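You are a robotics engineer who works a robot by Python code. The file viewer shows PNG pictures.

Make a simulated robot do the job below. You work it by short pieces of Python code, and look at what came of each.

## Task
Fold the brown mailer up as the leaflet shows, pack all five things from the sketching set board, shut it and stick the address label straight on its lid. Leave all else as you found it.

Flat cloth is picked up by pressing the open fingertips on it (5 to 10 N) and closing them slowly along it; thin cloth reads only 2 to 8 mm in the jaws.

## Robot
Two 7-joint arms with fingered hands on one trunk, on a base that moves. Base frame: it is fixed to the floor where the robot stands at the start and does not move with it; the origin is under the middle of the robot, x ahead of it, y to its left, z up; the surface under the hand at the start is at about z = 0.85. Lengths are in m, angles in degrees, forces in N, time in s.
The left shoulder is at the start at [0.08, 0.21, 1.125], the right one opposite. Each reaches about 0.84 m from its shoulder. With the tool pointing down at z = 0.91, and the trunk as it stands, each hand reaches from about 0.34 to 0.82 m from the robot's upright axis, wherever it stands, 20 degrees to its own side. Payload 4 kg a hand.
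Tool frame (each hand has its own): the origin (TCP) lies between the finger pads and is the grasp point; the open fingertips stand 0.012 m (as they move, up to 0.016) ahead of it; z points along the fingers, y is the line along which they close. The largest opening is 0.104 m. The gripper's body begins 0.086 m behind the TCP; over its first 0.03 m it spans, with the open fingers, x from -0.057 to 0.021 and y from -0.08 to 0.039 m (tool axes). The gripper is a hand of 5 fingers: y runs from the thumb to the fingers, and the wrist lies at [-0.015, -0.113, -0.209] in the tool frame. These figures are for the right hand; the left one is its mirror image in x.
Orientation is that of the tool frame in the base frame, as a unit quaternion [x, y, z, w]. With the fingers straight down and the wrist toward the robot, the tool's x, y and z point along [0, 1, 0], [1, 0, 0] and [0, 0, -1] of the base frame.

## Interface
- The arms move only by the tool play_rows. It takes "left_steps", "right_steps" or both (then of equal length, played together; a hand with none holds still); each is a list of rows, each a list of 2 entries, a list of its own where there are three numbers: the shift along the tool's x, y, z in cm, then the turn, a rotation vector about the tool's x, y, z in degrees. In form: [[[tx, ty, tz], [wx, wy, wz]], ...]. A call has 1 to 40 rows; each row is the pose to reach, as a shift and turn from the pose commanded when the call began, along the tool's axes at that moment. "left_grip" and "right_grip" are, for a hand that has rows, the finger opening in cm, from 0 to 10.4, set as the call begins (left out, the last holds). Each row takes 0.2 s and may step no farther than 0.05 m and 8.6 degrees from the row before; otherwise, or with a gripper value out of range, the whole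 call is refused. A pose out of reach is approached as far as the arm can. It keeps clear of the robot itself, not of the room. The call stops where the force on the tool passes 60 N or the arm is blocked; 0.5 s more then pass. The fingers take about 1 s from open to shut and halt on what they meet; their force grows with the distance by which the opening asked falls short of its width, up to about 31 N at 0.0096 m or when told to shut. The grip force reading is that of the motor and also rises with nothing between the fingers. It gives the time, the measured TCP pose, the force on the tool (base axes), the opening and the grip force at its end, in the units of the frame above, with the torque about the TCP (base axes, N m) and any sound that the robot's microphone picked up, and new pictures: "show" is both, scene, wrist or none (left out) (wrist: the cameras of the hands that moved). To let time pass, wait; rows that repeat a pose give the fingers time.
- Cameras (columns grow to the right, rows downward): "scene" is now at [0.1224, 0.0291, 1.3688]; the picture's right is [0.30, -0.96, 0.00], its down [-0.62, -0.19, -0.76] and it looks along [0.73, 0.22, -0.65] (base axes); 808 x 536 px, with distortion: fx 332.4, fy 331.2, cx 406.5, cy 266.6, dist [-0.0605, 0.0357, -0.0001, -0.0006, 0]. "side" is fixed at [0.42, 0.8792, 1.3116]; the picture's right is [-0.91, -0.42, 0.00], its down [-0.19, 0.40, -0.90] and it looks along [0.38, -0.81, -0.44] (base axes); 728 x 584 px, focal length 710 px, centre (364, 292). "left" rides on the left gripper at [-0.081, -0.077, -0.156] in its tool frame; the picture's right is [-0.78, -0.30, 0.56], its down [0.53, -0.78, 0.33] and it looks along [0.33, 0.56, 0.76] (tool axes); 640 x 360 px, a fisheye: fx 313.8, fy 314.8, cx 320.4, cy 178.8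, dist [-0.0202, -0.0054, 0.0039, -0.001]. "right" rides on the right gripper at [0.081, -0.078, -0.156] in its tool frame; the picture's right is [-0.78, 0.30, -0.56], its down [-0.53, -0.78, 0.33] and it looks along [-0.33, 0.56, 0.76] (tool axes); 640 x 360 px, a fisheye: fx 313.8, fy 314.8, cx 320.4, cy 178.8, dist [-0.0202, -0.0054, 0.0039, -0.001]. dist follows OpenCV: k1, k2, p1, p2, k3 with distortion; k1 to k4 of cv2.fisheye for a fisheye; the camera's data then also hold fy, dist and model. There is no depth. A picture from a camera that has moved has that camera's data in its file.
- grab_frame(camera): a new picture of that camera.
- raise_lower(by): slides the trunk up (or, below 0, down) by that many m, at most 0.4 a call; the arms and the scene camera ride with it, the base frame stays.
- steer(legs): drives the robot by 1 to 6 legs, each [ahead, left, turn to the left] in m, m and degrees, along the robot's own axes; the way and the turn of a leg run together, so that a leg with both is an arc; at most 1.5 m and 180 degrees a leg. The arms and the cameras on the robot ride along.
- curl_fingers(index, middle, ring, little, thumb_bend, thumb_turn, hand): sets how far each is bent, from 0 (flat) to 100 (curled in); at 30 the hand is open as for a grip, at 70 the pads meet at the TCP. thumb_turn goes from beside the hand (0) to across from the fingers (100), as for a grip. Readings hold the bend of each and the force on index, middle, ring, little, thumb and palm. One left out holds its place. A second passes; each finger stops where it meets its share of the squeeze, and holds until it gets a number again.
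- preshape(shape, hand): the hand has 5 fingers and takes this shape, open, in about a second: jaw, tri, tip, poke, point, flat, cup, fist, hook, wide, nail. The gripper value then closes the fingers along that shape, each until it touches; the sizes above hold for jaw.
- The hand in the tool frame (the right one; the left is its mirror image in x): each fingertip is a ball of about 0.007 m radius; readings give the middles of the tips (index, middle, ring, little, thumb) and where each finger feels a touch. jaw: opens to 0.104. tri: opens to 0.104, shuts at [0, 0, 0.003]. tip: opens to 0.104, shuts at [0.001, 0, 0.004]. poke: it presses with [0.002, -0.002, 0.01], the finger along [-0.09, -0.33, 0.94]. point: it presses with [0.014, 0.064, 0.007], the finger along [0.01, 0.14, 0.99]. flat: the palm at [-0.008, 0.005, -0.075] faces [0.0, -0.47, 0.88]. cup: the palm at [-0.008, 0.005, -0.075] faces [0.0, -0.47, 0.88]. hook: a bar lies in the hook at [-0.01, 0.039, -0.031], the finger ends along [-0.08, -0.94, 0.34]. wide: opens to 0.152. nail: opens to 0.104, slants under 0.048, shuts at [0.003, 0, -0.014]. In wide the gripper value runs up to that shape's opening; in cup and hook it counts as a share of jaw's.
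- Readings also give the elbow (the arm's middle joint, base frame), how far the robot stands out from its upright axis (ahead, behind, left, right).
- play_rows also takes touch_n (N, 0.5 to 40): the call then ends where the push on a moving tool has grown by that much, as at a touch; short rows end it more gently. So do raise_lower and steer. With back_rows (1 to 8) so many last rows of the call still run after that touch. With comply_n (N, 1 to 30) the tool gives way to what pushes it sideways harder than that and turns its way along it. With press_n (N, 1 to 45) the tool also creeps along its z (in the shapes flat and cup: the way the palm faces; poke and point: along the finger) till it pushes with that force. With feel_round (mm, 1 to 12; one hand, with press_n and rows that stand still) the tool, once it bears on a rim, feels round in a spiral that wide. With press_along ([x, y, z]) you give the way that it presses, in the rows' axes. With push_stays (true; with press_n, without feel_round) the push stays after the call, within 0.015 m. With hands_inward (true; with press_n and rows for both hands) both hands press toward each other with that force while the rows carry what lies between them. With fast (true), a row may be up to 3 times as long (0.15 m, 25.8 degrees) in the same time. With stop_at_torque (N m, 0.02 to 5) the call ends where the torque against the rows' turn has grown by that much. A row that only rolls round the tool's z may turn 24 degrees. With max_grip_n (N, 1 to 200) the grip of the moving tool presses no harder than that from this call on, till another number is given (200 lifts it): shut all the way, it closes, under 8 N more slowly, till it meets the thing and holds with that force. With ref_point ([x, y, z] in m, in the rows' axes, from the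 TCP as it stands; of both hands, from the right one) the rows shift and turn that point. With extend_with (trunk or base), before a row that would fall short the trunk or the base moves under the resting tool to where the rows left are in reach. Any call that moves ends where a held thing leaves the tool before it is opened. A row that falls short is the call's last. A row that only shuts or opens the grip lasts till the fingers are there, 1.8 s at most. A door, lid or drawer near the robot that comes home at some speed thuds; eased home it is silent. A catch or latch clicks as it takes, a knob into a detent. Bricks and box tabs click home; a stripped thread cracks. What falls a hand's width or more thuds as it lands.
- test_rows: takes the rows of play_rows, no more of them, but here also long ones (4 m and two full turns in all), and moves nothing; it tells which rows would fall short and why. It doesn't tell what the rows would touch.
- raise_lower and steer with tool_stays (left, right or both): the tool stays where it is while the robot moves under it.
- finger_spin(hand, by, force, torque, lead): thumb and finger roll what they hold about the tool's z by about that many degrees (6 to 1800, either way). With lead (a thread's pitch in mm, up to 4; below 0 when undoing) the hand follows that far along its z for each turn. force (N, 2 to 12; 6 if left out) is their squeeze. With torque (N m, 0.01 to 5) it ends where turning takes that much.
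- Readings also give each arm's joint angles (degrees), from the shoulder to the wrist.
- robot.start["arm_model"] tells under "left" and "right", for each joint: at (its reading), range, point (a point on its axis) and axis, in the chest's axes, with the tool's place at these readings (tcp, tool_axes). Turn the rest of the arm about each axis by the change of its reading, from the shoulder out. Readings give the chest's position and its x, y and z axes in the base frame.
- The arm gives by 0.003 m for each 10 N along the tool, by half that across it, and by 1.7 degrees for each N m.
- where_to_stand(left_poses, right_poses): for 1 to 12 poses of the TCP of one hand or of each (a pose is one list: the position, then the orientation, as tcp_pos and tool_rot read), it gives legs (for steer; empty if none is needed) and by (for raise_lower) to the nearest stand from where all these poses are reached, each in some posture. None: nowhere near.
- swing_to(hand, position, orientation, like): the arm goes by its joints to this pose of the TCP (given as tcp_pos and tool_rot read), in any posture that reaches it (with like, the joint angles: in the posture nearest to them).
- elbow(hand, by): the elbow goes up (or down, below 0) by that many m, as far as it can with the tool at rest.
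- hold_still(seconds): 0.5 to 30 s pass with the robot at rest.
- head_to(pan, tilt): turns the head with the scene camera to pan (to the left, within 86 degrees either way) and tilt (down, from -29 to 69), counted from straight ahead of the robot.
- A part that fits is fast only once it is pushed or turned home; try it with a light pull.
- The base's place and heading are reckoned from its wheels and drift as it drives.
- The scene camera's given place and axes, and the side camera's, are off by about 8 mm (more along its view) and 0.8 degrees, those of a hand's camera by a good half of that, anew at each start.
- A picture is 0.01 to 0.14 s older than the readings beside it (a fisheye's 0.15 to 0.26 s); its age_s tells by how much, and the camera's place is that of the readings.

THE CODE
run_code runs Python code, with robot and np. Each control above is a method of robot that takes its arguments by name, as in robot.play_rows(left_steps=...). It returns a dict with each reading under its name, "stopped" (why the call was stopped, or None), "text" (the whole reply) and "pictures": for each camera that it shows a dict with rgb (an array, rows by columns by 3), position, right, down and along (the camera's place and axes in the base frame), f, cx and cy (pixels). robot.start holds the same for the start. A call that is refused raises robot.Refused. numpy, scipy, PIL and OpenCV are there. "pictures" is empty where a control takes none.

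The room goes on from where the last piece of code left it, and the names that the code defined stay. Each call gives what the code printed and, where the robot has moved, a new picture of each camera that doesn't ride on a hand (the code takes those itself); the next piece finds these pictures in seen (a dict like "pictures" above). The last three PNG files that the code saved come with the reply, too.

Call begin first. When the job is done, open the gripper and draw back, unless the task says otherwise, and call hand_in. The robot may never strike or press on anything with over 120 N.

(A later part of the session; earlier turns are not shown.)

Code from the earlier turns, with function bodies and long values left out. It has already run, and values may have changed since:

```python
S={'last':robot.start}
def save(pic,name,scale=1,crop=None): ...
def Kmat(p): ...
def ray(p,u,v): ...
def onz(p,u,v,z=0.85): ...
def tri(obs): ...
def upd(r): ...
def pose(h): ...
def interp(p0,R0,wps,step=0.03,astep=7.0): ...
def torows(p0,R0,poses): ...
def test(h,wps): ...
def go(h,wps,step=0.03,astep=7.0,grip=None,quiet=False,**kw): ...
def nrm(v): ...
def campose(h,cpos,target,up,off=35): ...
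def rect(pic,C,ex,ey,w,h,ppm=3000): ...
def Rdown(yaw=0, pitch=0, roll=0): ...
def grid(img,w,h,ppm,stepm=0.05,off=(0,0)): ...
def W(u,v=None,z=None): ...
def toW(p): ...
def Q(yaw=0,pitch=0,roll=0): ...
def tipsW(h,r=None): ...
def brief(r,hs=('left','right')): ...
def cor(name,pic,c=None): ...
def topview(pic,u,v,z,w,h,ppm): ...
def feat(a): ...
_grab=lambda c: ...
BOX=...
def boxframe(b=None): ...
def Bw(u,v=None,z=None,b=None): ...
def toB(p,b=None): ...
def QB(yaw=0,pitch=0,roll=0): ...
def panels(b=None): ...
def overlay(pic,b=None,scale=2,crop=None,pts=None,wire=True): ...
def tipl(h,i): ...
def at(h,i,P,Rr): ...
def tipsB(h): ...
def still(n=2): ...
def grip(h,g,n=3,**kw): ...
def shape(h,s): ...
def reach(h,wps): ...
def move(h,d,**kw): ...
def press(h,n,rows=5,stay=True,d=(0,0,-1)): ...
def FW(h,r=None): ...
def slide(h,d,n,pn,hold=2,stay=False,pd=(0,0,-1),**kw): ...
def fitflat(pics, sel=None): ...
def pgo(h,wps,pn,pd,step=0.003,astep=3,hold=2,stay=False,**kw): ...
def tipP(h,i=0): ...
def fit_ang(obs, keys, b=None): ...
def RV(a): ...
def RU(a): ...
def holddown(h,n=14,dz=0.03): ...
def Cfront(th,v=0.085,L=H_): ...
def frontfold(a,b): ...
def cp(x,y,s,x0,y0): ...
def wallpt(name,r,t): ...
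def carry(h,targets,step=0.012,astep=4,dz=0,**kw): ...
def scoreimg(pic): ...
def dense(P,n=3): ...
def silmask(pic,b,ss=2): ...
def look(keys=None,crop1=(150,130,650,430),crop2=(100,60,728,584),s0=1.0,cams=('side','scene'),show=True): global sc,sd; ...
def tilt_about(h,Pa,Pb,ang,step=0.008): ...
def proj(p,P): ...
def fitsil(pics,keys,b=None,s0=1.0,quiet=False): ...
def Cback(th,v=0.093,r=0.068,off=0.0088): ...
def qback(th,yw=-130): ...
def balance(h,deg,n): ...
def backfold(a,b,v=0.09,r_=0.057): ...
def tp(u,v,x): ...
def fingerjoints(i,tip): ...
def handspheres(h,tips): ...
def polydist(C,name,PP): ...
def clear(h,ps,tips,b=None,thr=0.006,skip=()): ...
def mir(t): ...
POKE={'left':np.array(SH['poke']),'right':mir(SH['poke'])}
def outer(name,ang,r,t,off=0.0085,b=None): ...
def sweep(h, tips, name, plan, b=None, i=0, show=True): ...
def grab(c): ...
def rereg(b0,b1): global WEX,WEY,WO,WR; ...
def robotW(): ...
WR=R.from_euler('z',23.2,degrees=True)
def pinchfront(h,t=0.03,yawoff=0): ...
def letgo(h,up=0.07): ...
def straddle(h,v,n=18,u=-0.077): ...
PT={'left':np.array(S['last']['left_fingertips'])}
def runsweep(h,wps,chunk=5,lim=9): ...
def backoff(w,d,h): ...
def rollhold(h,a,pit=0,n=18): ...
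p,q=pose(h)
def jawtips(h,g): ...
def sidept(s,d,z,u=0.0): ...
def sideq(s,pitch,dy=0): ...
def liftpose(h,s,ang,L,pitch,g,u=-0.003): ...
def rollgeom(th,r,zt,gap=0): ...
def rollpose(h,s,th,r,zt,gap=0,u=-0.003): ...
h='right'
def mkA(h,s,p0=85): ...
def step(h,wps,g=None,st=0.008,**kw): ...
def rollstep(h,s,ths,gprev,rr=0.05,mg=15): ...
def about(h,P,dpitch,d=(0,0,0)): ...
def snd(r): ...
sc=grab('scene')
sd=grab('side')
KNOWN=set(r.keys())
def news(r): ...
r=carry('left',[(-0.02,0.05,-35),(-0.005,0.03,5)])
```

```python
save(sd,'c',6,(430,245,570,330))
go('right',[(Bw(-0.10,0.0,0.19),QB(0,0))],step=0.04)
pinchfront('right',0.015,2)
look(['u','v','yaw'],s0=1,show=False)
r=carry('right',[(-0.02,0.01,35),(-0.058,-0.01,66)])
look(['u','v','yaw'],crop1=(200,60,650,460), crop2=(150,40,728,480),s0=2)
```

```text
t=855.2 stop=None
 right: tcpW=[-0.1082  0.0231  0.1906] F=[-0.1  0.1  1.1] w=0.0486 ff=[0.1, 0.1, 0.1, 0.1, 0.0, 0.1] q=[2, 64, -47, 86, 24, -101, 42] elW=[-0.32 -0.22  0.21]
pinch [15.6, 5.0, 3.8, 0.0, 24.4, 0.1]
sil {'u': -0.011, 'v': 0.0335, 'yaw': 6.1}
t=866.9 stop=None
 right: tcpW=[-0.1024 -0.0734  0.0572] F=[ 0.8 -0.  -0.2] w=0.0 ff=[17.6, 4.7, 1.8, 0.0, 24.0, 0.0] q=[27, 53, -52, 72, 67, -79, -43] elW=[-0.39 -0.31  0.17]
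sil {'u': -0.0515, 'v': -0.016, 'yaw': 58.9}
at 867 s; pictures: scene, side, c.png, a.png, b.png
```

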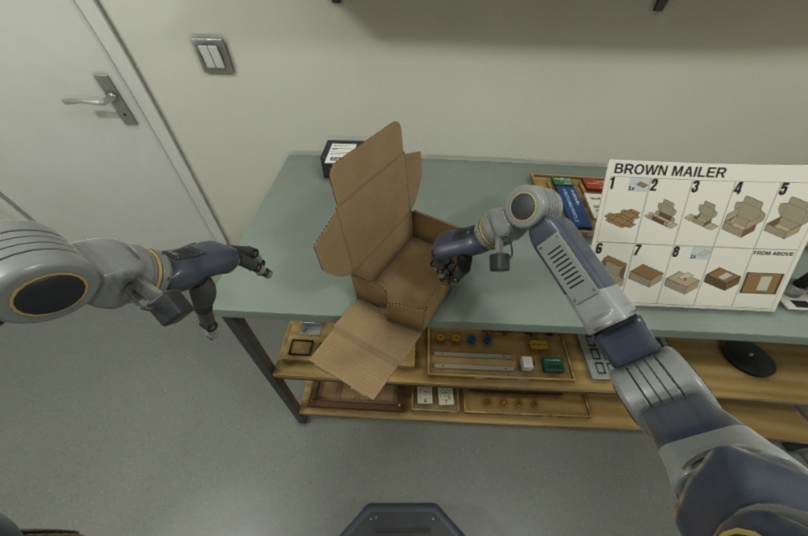

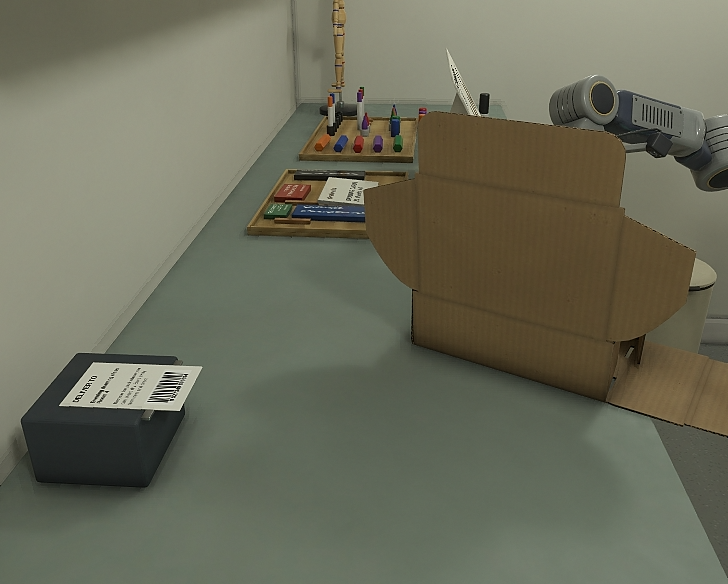

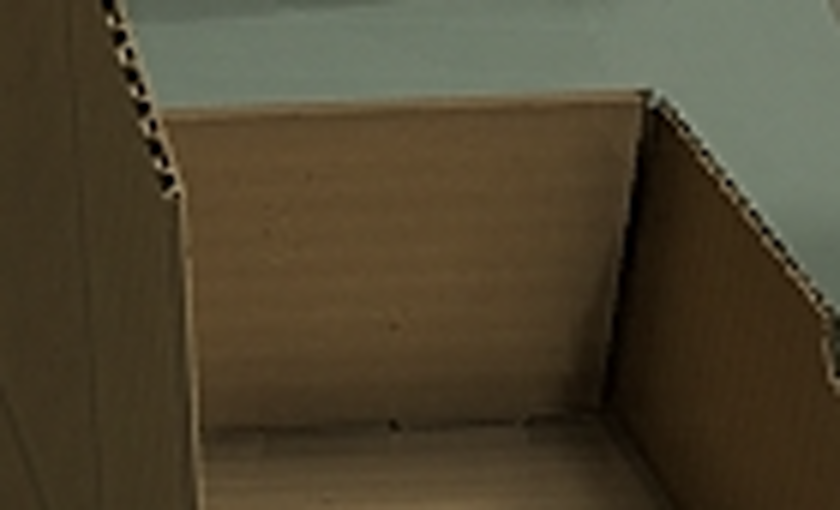

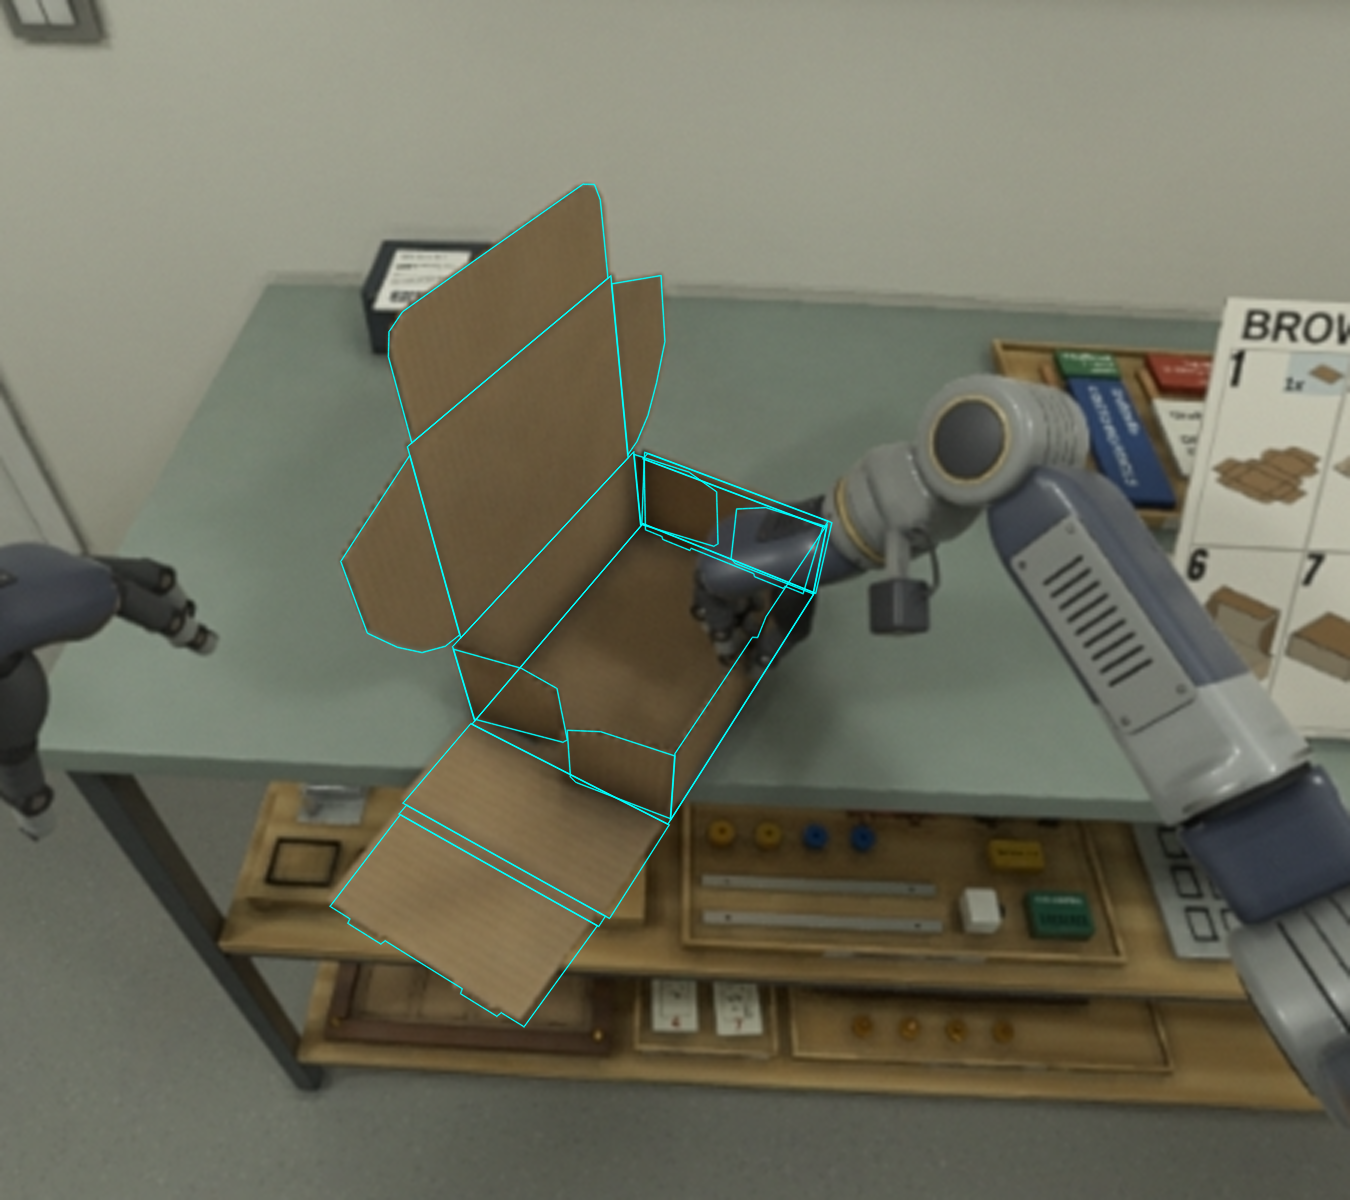

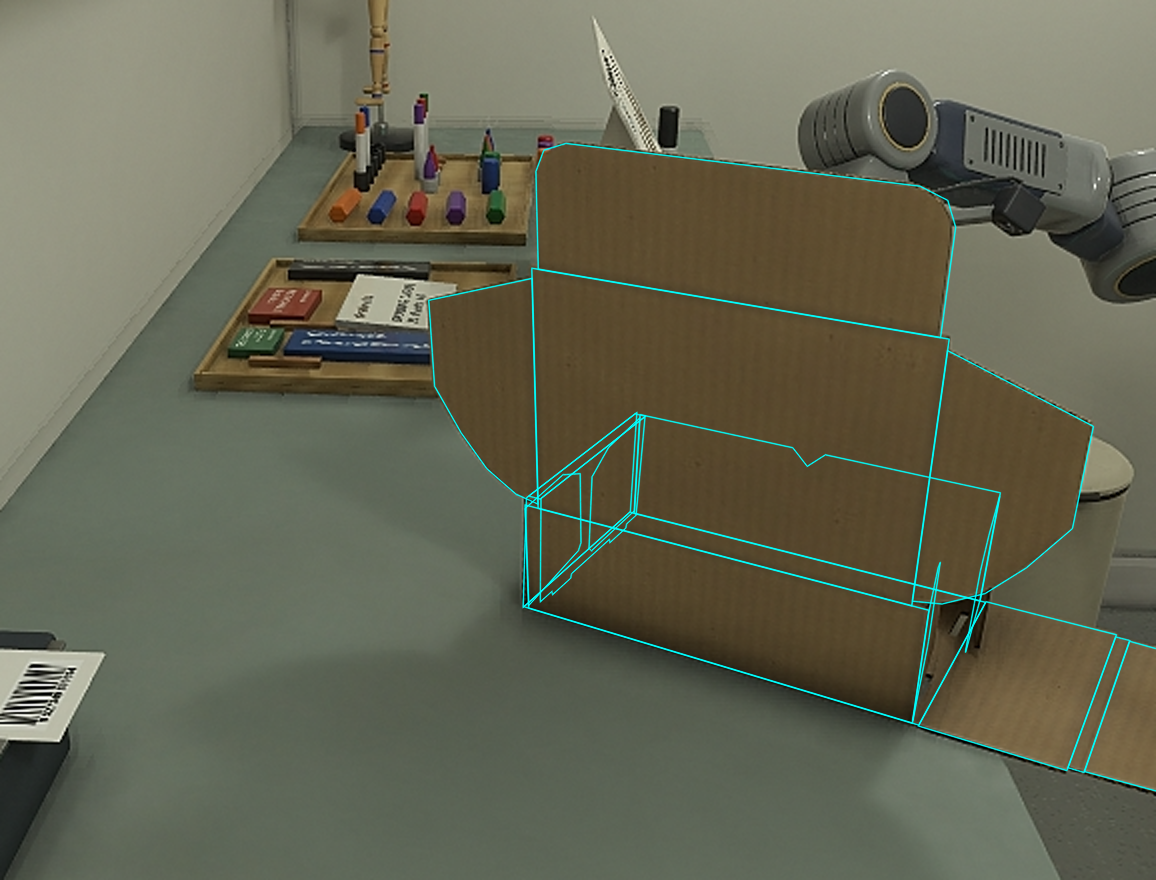

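```python
carry('right',[(-0.055,-0.014,61)])
letgo('right')
look(['u','v','yaw'],s0=1,show=False)
straddle('right',-0.015)
look(['u','v','yaw','back'],crop1=(280,200,550,420),crop2=(350,150,728,480),s0=0.5); save(sc,'b',4,(280,200,550,420))
h='left'; Y=BOX['yaw']
def inner(name,ang,r,t): return outer(name,ang,r,t,off=-0.0085)
for yw,pit in ((-50,10),(-60,10),(-70,10),(-60,0)):
    E=[]; print(yw,pit)
    for a in (106,99,85,70,57):
        P,bb=inner('eBL',a,0.058,0.045); w=at(h,POKE[h][0],P,QB(yw,pit)); E.append(w); bb['eBL']=min(a,99)
        print('  ',a,clear(h,w,POKE[h],bb,thr=0.008,skip=[('eBL','index3')]))
    print(reach(h,[(E[0][0]+[0,0,0.06],E[0][1])]+E))
```

```text
t=869.8 stop=None
 right: tcpW=[-0.1052 -0.0719  0.0568] F=[ 0.7 -0.1  0.1] w=0.0 ff=[18.0, 5.1, 1.7, 0.1, 24.7, 0.1] q=[27, 53, -52, 72, 68, -80, -45] elW=[-0.39 -0.31  0.17]
sil {'u': -0.0555, 'v': -0.014, 'yaw': 60.6}
hold right [-1.43 -2.17 11.15] [0.0, 15.2, 0.1, 0.0, 0.6, 0.0] [None, [-0.0085, 0.0612, 0.0111], None, None, [0.0, -0.0598, 0.0088]]
[[-0.0189 -0.0116  0.0084]
 [-0.0182 -0.0275  0.0086]
 [-0.018  -0.0458  0.0114]
 [-0.0242 -0.0592  0.03  ]
 [-0.1366 -0.0174  0.0055]]
sil {'u': -0.055, 'v': -0.014, 'yaw': 60.6, 'back': 84.0}
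-50 10
   106 ['eBL/middle2:-1']
   99 ['eBL/middle2:-2']
   85 ['eBL/middle2:-0']
   70 ['eBL/middle2:0']
   57 ['eBL/middle2:1']
True
-60 10
   106 ['lid/little1:7', 'eBL/thumb2:-0', 'dL/little1:7']
   99 ['eBL/middle2:-2']
   85 ['eBL/middle2:-1']
   70 ['eBL/middle2:-0']
   57 ['eBL/middle2:1', 'dL/little1:8']
True
-70 10
   106 ['lid/little1:5', 'eBL/thumb2:-1', 'dL/palm:6']
   99 ['lid/little1:8', 'eBL/middle2:-2', 'dL/little1:8']
   85 ['eBL/middle2:-2']
   70 ['eBL/middle2:-1']
   57 ['eBL/middle2:0', 'dL/little1:5']
True
-60 0
   106 ['lid/palm:2', 'eBL/thumb2:1', 'dL/palm:2']
   99 ['lid/palm:4', 'eBL/middle2:-0', 'dL/palm:4']
   85 ['eBL/middle2:-1', 'dL/palm:7']
   70 ['eBL/middle2:-1', 'dL/palm:6']
   57 ['eBL/middle2:-1', 'dL/palm:1']
True
at 891 s; pictures: scene, side, a.png, b.png
```

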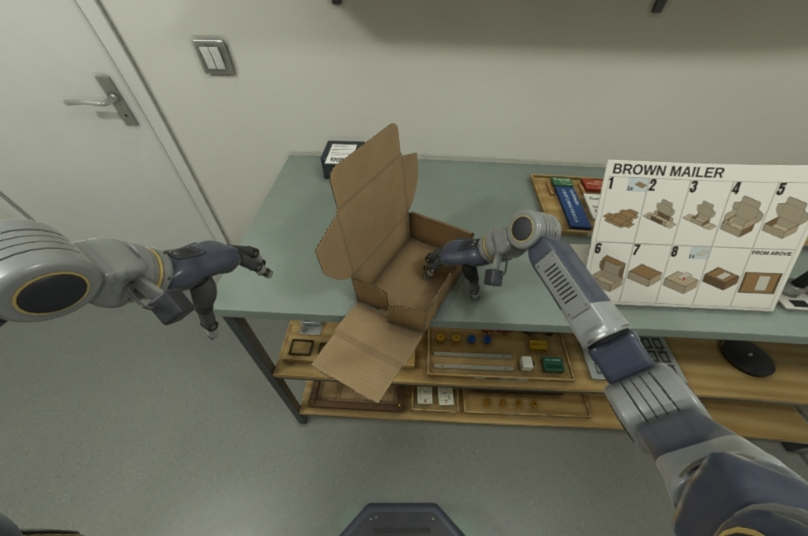

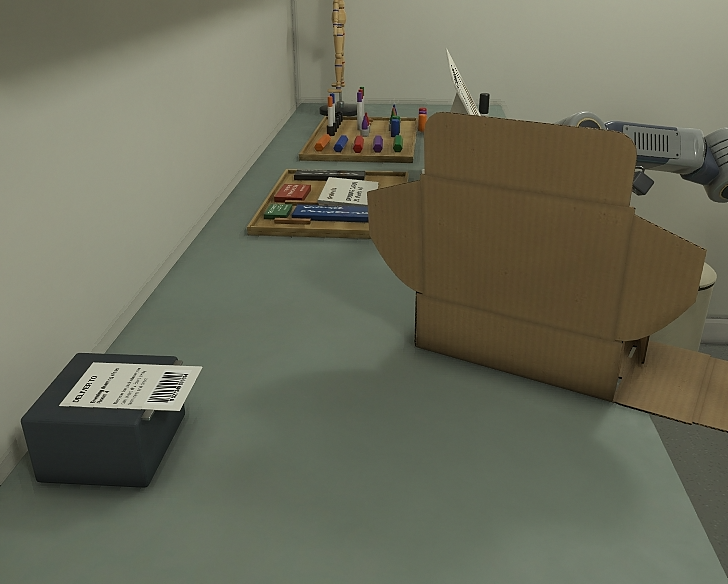

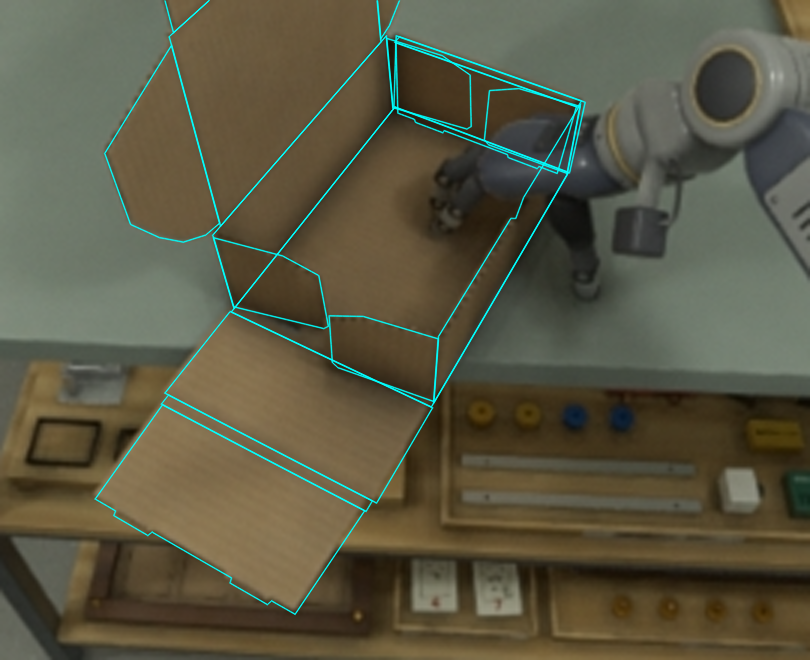

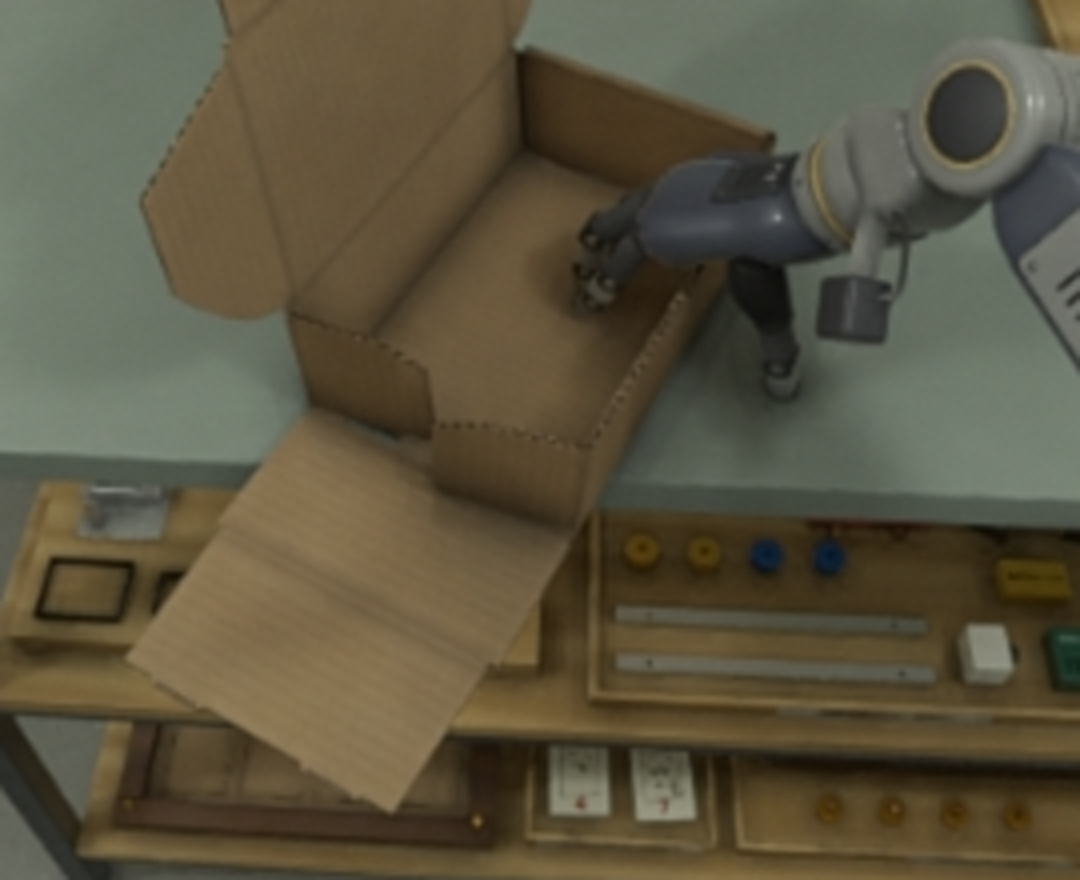

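```python
rollhold('right',0.01,1.0)
shape(h,'poke'); E=[]
for a in (110,99,85,70,58):
    P,bb=inner('eBL',a,0.054,0.054); w=at(h,POKE[h][0],P,QB(-55,7)); E.append(w); bb['eBL']=min(a,99)
    print('  ',a,clear(h,w,POKE[h],bb,thr=0.006,skip=[('eBL','index3')]))
up=(E[0][0]+[0,0,0.05],E[0][1]); up2=(up[0]+WR.apply([-0.09,0.0,0.02]),up[1])
for w in interp(*pose(h),[up2,up,E[0]],0.02,5):
    c=clear(h,w,POKE[h],thr=0.008)
    if c: print(toW(w[0]),c)
print(reach(h,[up2,up]+E))
```

```text
[-5.11 -4.56 18.41] [0.0, 18.5, 0.0, 0.1, 0.0, 0.0]
[0.0087 0.0086 0.0119 0.0314 0.0063]
   110 ['lid/little1:1', 'eBL/thumb2:6', 'dL/little1:1']
   99 ['eBL/index2:5', 'dL/little1:5']
   85 ['eBL/index2:5']
   70 ['eBL/index2:4']
   58 ['eBL/index2:3', 'dL/little1:4']
[-0.1221  0.0668  0.1132] ['lid/little1:6', 'dL/little1:6']
[-0.1221  0.0668  0.0966] ['lid/little1:4', 'dL/little1:5']
[-0.1221  0.0668  0.0799] ['lid/little1:3', 'dL/little1:3']
[-0.1221  0.0668  0.0632] ['lid/little1:1', 'eBL/thumb2:6', 'dL/little1:1']
True
at 896 s; pictures: scene, side
```

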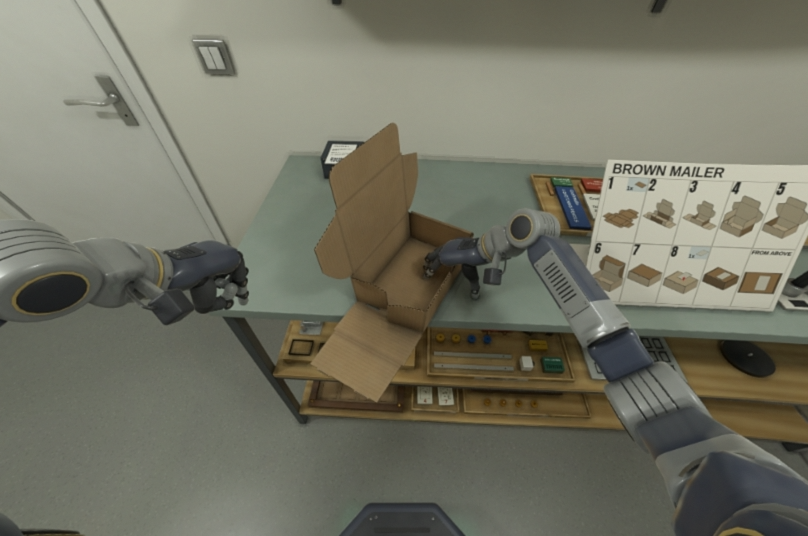

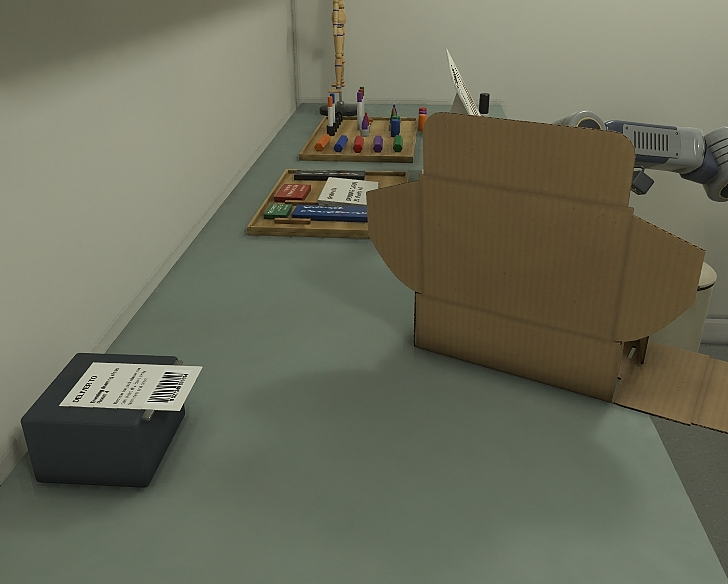

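```python
E=[]
for a in (110,99,85,70,58):
    P,bb=inner('eBL',a,0.058,0.053); w=at(h,POKE[h][0],P,QB(-55,13)); E.append(w); bb['eBL']=min(a,99)
    print('  ',a,clear(h,w,POKE[h],bb,thr=0.006,skip=[('eBL','index3')]))
up=(E[0][0]+[0,0,0.05],E[0][1]); up2=(up[0]+WR.apply([-0.08,0.0,0.02]),up[1])
go(h,[up2,up],step=0.03); step(h,[E[0]],touch_n=3); step(h,E[1:3]); step(h,E[3:])
sc=grab('scene'); save(overlay(sc,b={**BOX,'eBL':58},scale=4,crop=(280,200,550,420)),'a')
step(h,[E[3],E[2],E[1],E[0]]); go(h,[up,up2],step=0.02,quiet=True)
go(h,[(W(-0.27,0.24,0.14),Q(-25,20))],step=0.03)
sc=grab('scene'); save(overlay(sc,b={**BOX,'eBL':90},scale=4,crop=(280,200,550,420)),'b')
```

```text
110 ['eBL/thumb2:5']
   99 ['eBL/index2:3']
   85 ['eBL/index2:3']
   70 ['eBL/index2:3']
   58 ['eBL/index2:2']
t=901.7 stop=None
 left: tcpW=[-0.1197  0.0648  0.1108] F=[ 0.4 -0.2  0.2] w=0.0001 ff=[0.1, 0.0, 0.0, 0.0, 0.0, 0.0] q=[22, 84, -100, 101, 32, -82, 94] elW=[-0.31  0.36  0.33]
mid [0.0323 0.1134 0.1057] th [0.0214 0.103  0.0995] FB [ 0.2  0.1 -0. ] [0.1, 0.0, 0.0, 0.0, 0.1, 0.0] w 0.0001 | oth [-3.7  0.7 18.8]  
mid [0.025  0.1373 0.1077] th [0.0139 0.1271 0.1015] FB [-0.2 -0.1  0.2] [0.2, 0.1, 0.1, 0.0, 0.0, 0.0] w 0.0001 | oth [-3.1  1.3 18.5]  
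mid [0.0298 0.1669 0.1038] th [0.0188 0.1573 0.0983] FB [-0.1 -0.3  0.1] [0.3, 0.0, 0.0, 0.1, 0.0, 0.1] w 0.0001 | oth [-3.3  1.5 18.9]  
mid [0.0318 0.1134 0.1052] th [0.0208 0.1029 0.1005] FB [ 0.  -0.4  0.2] [0.0, 0.0, 0.1, 0.0, 0.0, 0.0] w 0.0001 | oth [-2.8  1.4 18.3]  
t=917.2 stop=None
 left: tcpW=[-0.2694  0.2393  0.1393] F=[ 0.5 -0.3  0.2] w=0.0001 ff=[0.1, 0.0, 0.0, 0.0, 0.1, 0.0] q=[93, 104, -116, 134, 18, -15, 72] elW=[-0.61  0.52  0.44]
at 917 s; pictures: scene, side, a.png, b.png
```

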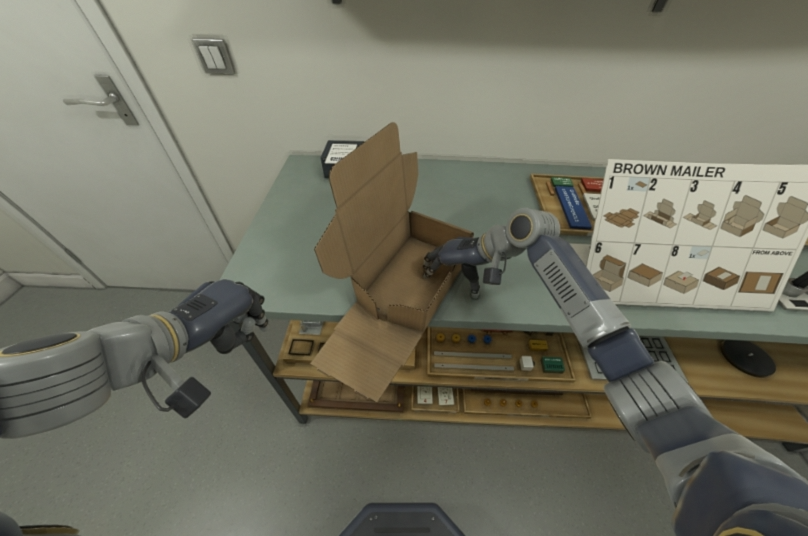

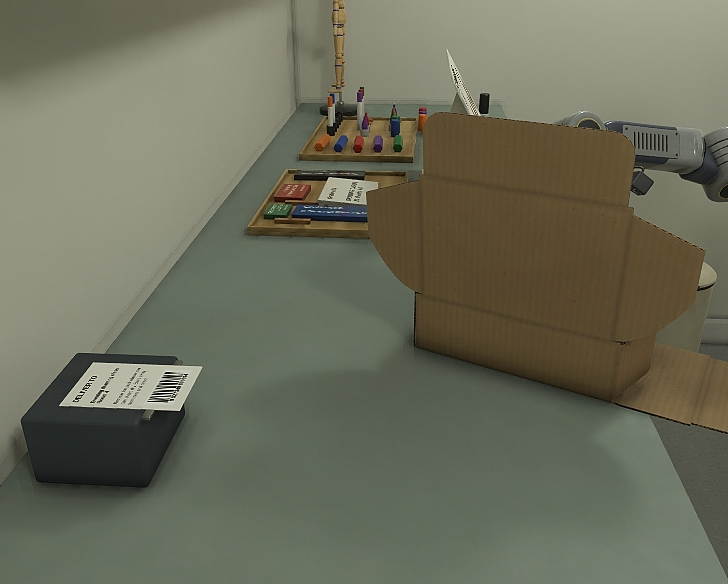

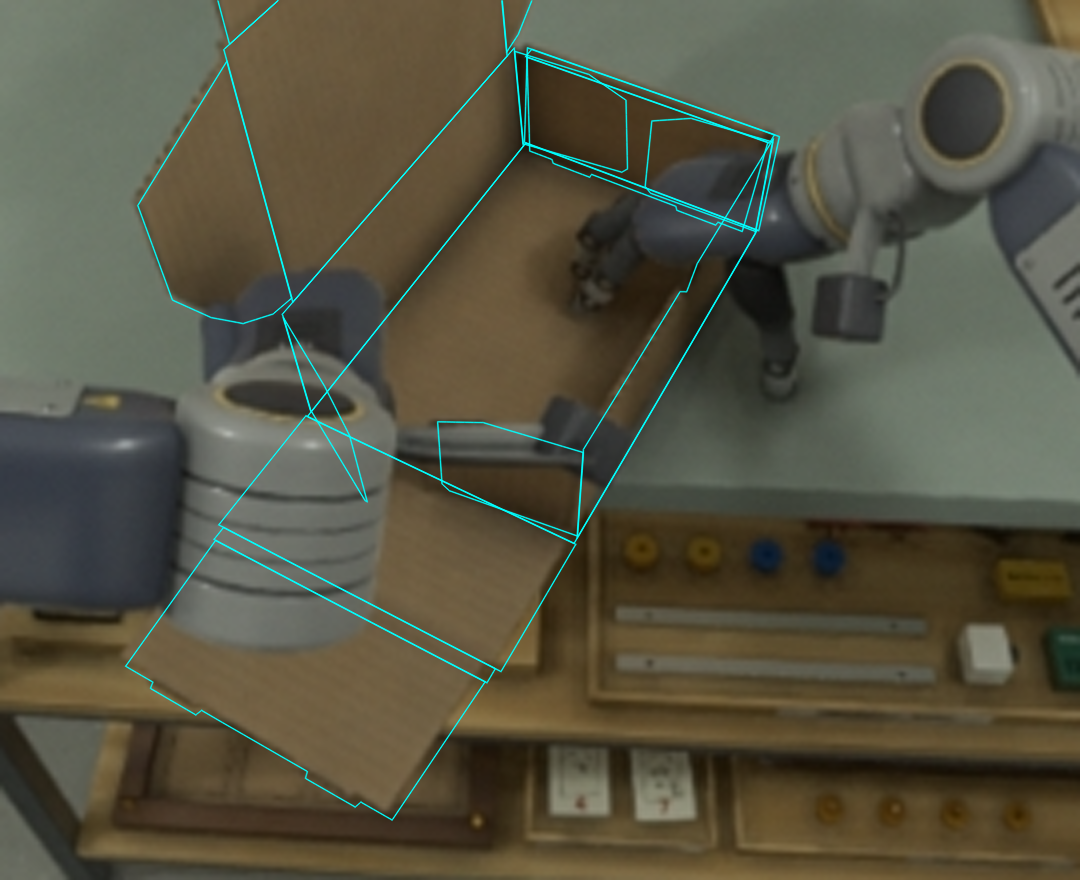

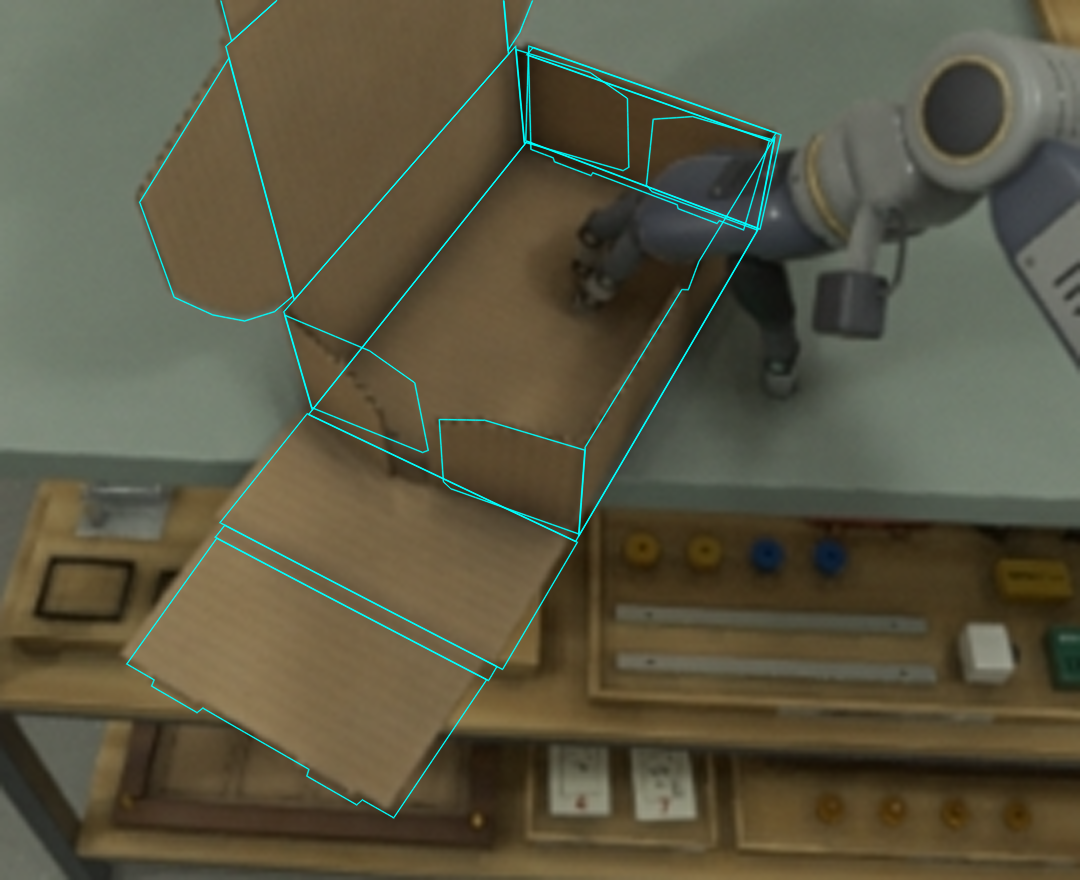

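```python
BOX['eBL']=72
look(['u','v','yaw','back'],s0=0.5,show=False); Y=BOX['yaw']
shape(h,'point'); r=upd(robot.curl_fingers(index=16,hand=h))
wL=sweep(h,PT[h],'eBL',[(55,.056,.014,Y-100,10,0),(118,.054,.018,Y-82,10,0)])
w0=wL[0]; pre=(w0[0]+WR.apply([-0.02,0.02,0.02]),w0[1]); pre2=(pre[0]+WR.apply([-0.02,0.02,0.06]),w0[1])
bad=0
for w in interp(*pose(h),[pre2,pre,w0],0.02,5):
    c=clear(h,w,PT[h],thr=0.004)
    if c: print(toW(w[0]),c); bad=1
if reach(h,[pre2,pre]+wL) and not bad:
    go(h,[pre2,pre],step=0.03); step(h,[w0],touch_n=3); runsweep(h,wL[1:],chunk=4,lim=5)
    sc=grab('scene'); save(overlay(sc,b={**BOX,'eBL':118},scale=4,crop=(280,200,550,420)),'a')
    go(h,[wL[-3],wL[-6],wL[1]],step=0.012,quiet=True); go(h,[pre2],step=0.02,quiet=True); go(h,[(W(-0.28,0.25,0.10),Q(-28,25))],step=0.03)
    sc=grab('scene'); save(overlay(sc,b={**BOX,'eBL':87},scale=4,crop=(280,200,550,420)),'b')
```

```text
sil {'u': -0.0535, 'v': -0.0125, 'yaw': 60.6, 'back': 84.0}
t=925.6 stop=None
 left: tcpW=[-0.2424  0.1752  0.0204] F=[ 0.4 -0.1 -0.2] w=0.036 ff=[0.0, 0.0, 0.0, 0.0, 0.0, 0.0] q=[75, 74, -119, 116, 44, -27, 23] elW=[-0.52  0.52  0.28]
mid [0.0716 0.2455 0.058 ] th [0.0394 0.2085 0.0328] FB [ 0.4 -0.1  0. ] [0.1, 0.0, 0.0, 0.1, 0.0, 0.0] w 0.036 | oth [-2.6  1.3 18.1]  
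4 / 10 [0.029  0.1359 0.0229] [-0.1  -0.18  0.09] [0.1, 0.0, 0.0, 0.0, 0.0, 0.0]  []
8 / 10 [0.0285 0.1048 0.0327] [-0.72  0.2  -0.14] [0.6, 0.1, 0.0, 0.0, 0.0, 0.0]  []
10 / 10 [0.0318 0.0936 0.0316] [-0.72  0.3  -0.36] [0.7, 0.1, 0.1, 0.1, 0.0, 0.0]  []
t=939.4 stop=None
 left: tcpW=[-0.2819  0.2497  0.1005] F=[-0.2  0.7  0. ] w=0.0433 ff=[0.0, 0.1, 0.1, 0.0, 0.1, 0.1] q=[107, 82, -123, 130, 50, -9, 14] elW=[-0.68  0.52  0.33]
at 940 s; pictures: scene, side, a.png, b.png
```

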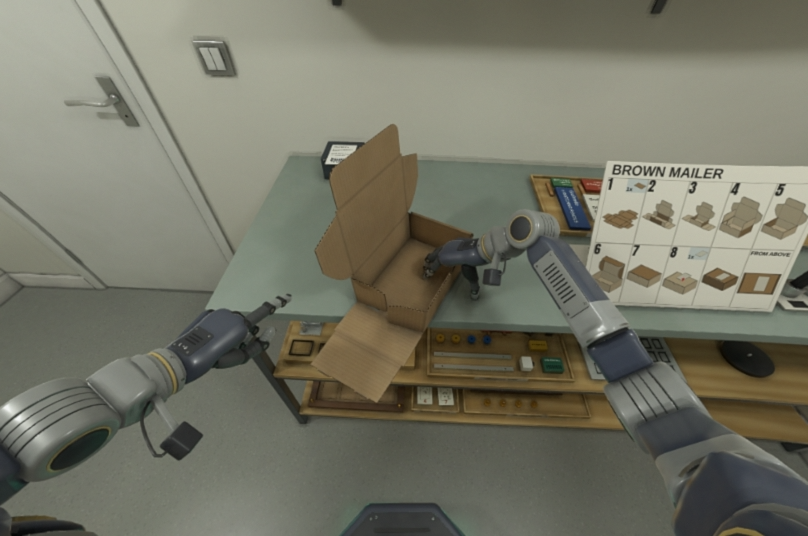

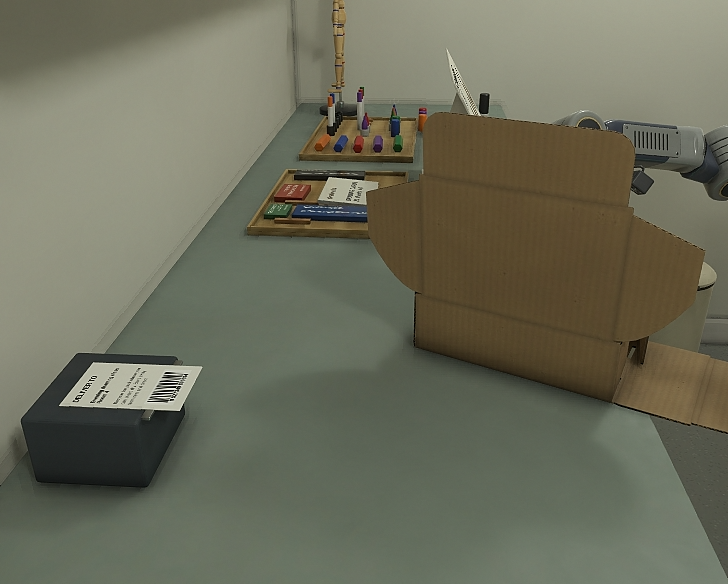

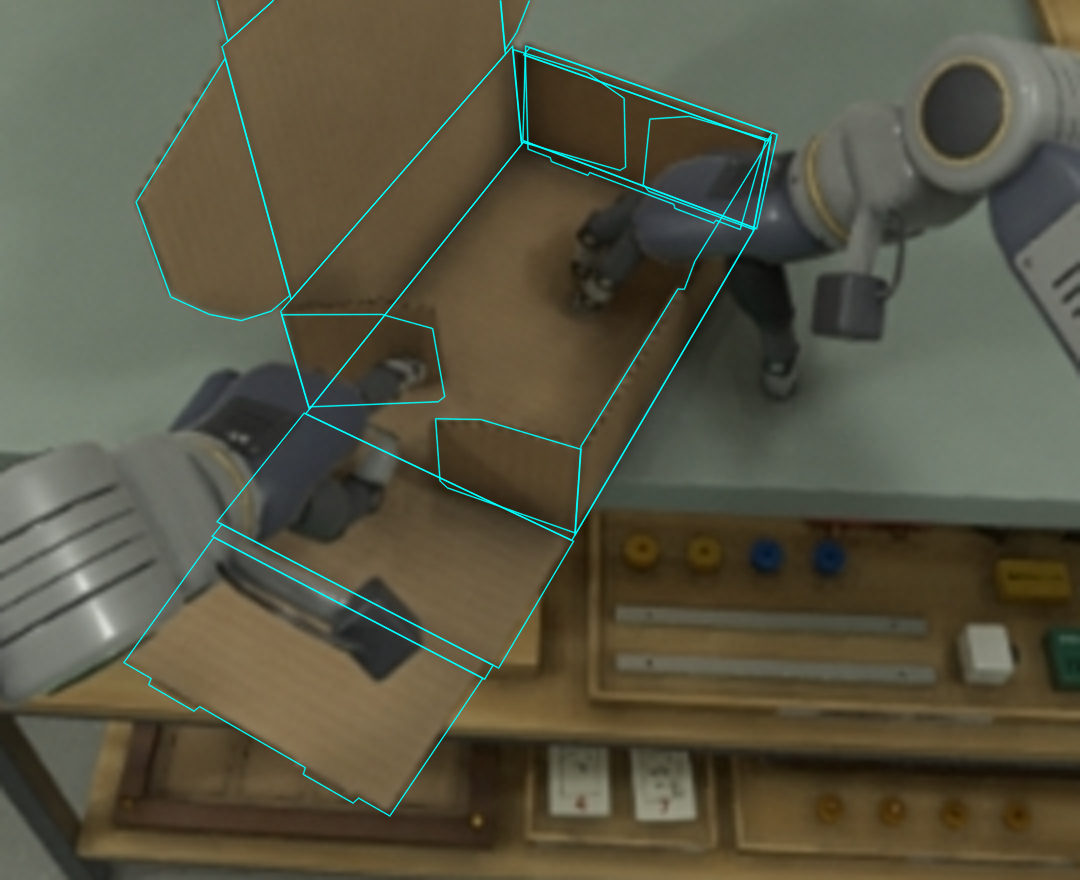

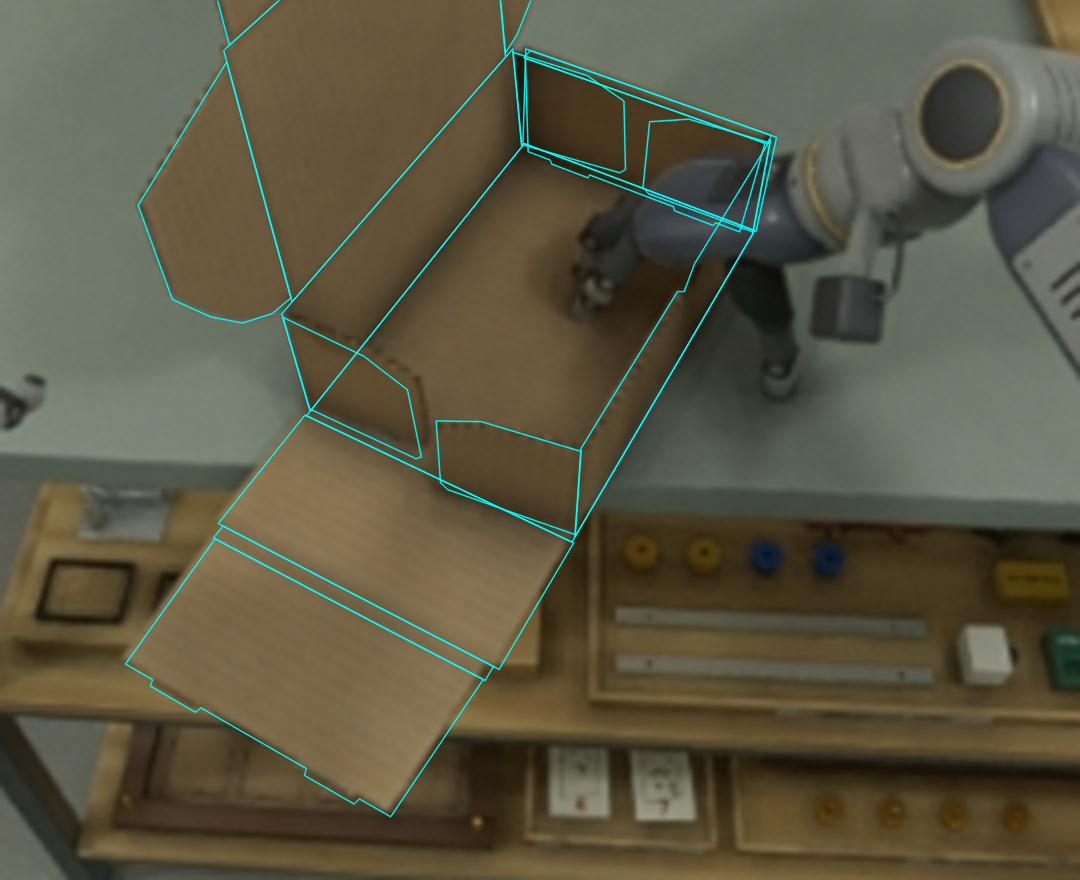

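```python
BOX['eBL']=93; s='L'
shape(h,'jaw'); grip(h,8.0,n=4,max_grip_n=200)
A=mkA(h,s,86)
Bp=[rollpose(h,s,th,0.05,np.interp(th,[0,120,180],[0.042,0.036,0.032]),gap=np.interp(th,[0,60],[0.012,0]))[0] for th in range(10,171,20)]
pre=(A[0][0]+WR.apply([0.02,0.15,0.0]),A[0][1]); pre2=(pre[0]+WR.apply([0,0,0.12]),sideq(s,55))
print(toW(pre[0]),reach(h,[pre2,pre]+A+Bp))
for w in interp(*pose(h),[pre2,pre,A[0],A[1]],0.02,5):
    c=clear(h,w,jawtips(h,8),thr=0.008)
    if c: print(toW(w[0]),c)
brief(S['last'])
```

```text
left hand would fall short: row 1, 2, 3, 4, 5, 6, 7, 8, 9, 10, 11, 12, 22, 23, 24 (row 1: joint 3, 7 at its end (1 is at the shoulder); short by 0.016 m and 8.0 degrees; another posture of the arm reaches the last pose; with extend_with the robot looks for a place from which the rows are in reach)
[-0.2634  0.2634 -0.0804] False
[-0.2867  0.1153 -0.0619] ['iL/middle2:-0']
t=944.0 stop=None
 left: tcpW=[-0.2808  0.2499  0.0994] F=[-0.4  0.5  0.5] w=0.0795 ff=[0.1, 0.1, 0.0, 0.0, 0.0, 0.0] q=[107, 82, -122, 130, 50, -9, 14] elW=[-0.68  0.51  0.33]
 right: tcpW=[-0.078  -0.0879  0.0111] F=[-1.4 -0.7 16.8] w=0.0958 ff=[0.0, 17.1, 0.0, 0.0, 0.1, 0.0] q=[28, 49, -52, 66, 63, -69, -44] elW=[-0.4  -0.31  0.16]
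at 944 s; pictures: scene, side
```

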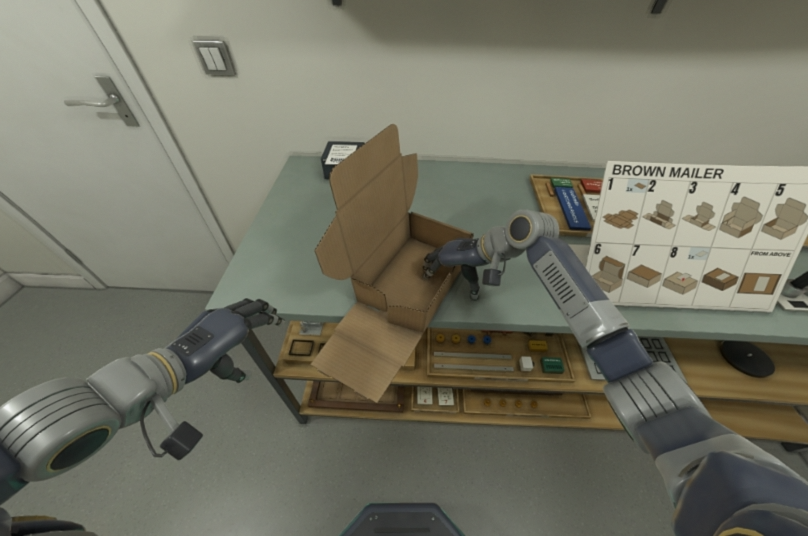

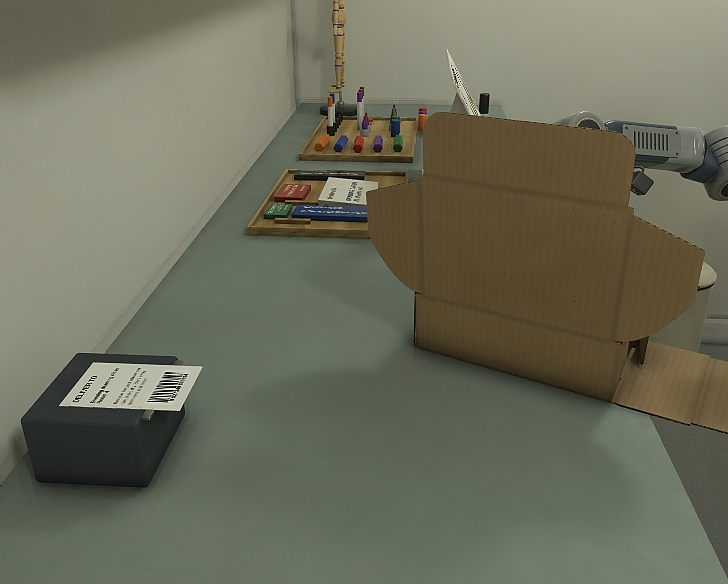

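```python
go(h,[(W(-0.26,0.34,0.17),Q(-20,25))],step=0.03)
q=Q(-25,40); r=upd(robot.swing_to(hand=h,position=W(-0.26,0.33,0.14).tolist(),orientation=q.as_quat().tolist(),like=[10,10,-10,120,40,-60,-40])); brief(r)
print(reach(h,[pre2,pre]+A+Bp))
```

```text
!! left hand out of reach, approached as far as the arm can: row 3 (row 3: the arm would meet the robot's body; short by 0.01 m and 1.0 degrees)
t=948.2 stop=None
 left: tcpW=[-0.2656  0.3101  0.1485] F=[0.6 0.8 0.5] w=0.0795 ff=[0.0, 0.1, 0.1, 0.0, 0.0, 0.0] q=[106, 102, -117, 127, 9, 2, 72] elW=[-0.68  0.51  0.43]
Traceback (most recent call last):
  File "code102", line 2, in <module>
    q=Q(-25,40); r=upd(robot.swing_to(hand=h,position=W(-0.26,0.33,0.14).tolist(),orientation=q.as_quat().tolist(),like=[10,10,-10,120,40,-60,-40])); brief(r)
                       ~~~~~~~~~~~~~~^^^^^^^^^^^^^^^^^^^^^^^^^^^^^^^^^^^^^^^^^^^^^^^^^^^^^^^^^^^^^^^^^^^^^^^^^^^^^^^^^^^^^^^^^^^^^^^^^^^^^^^^^^^^^^
Refused: it found no way there; nothing moved
at 948 s; pictures: scene, side
```

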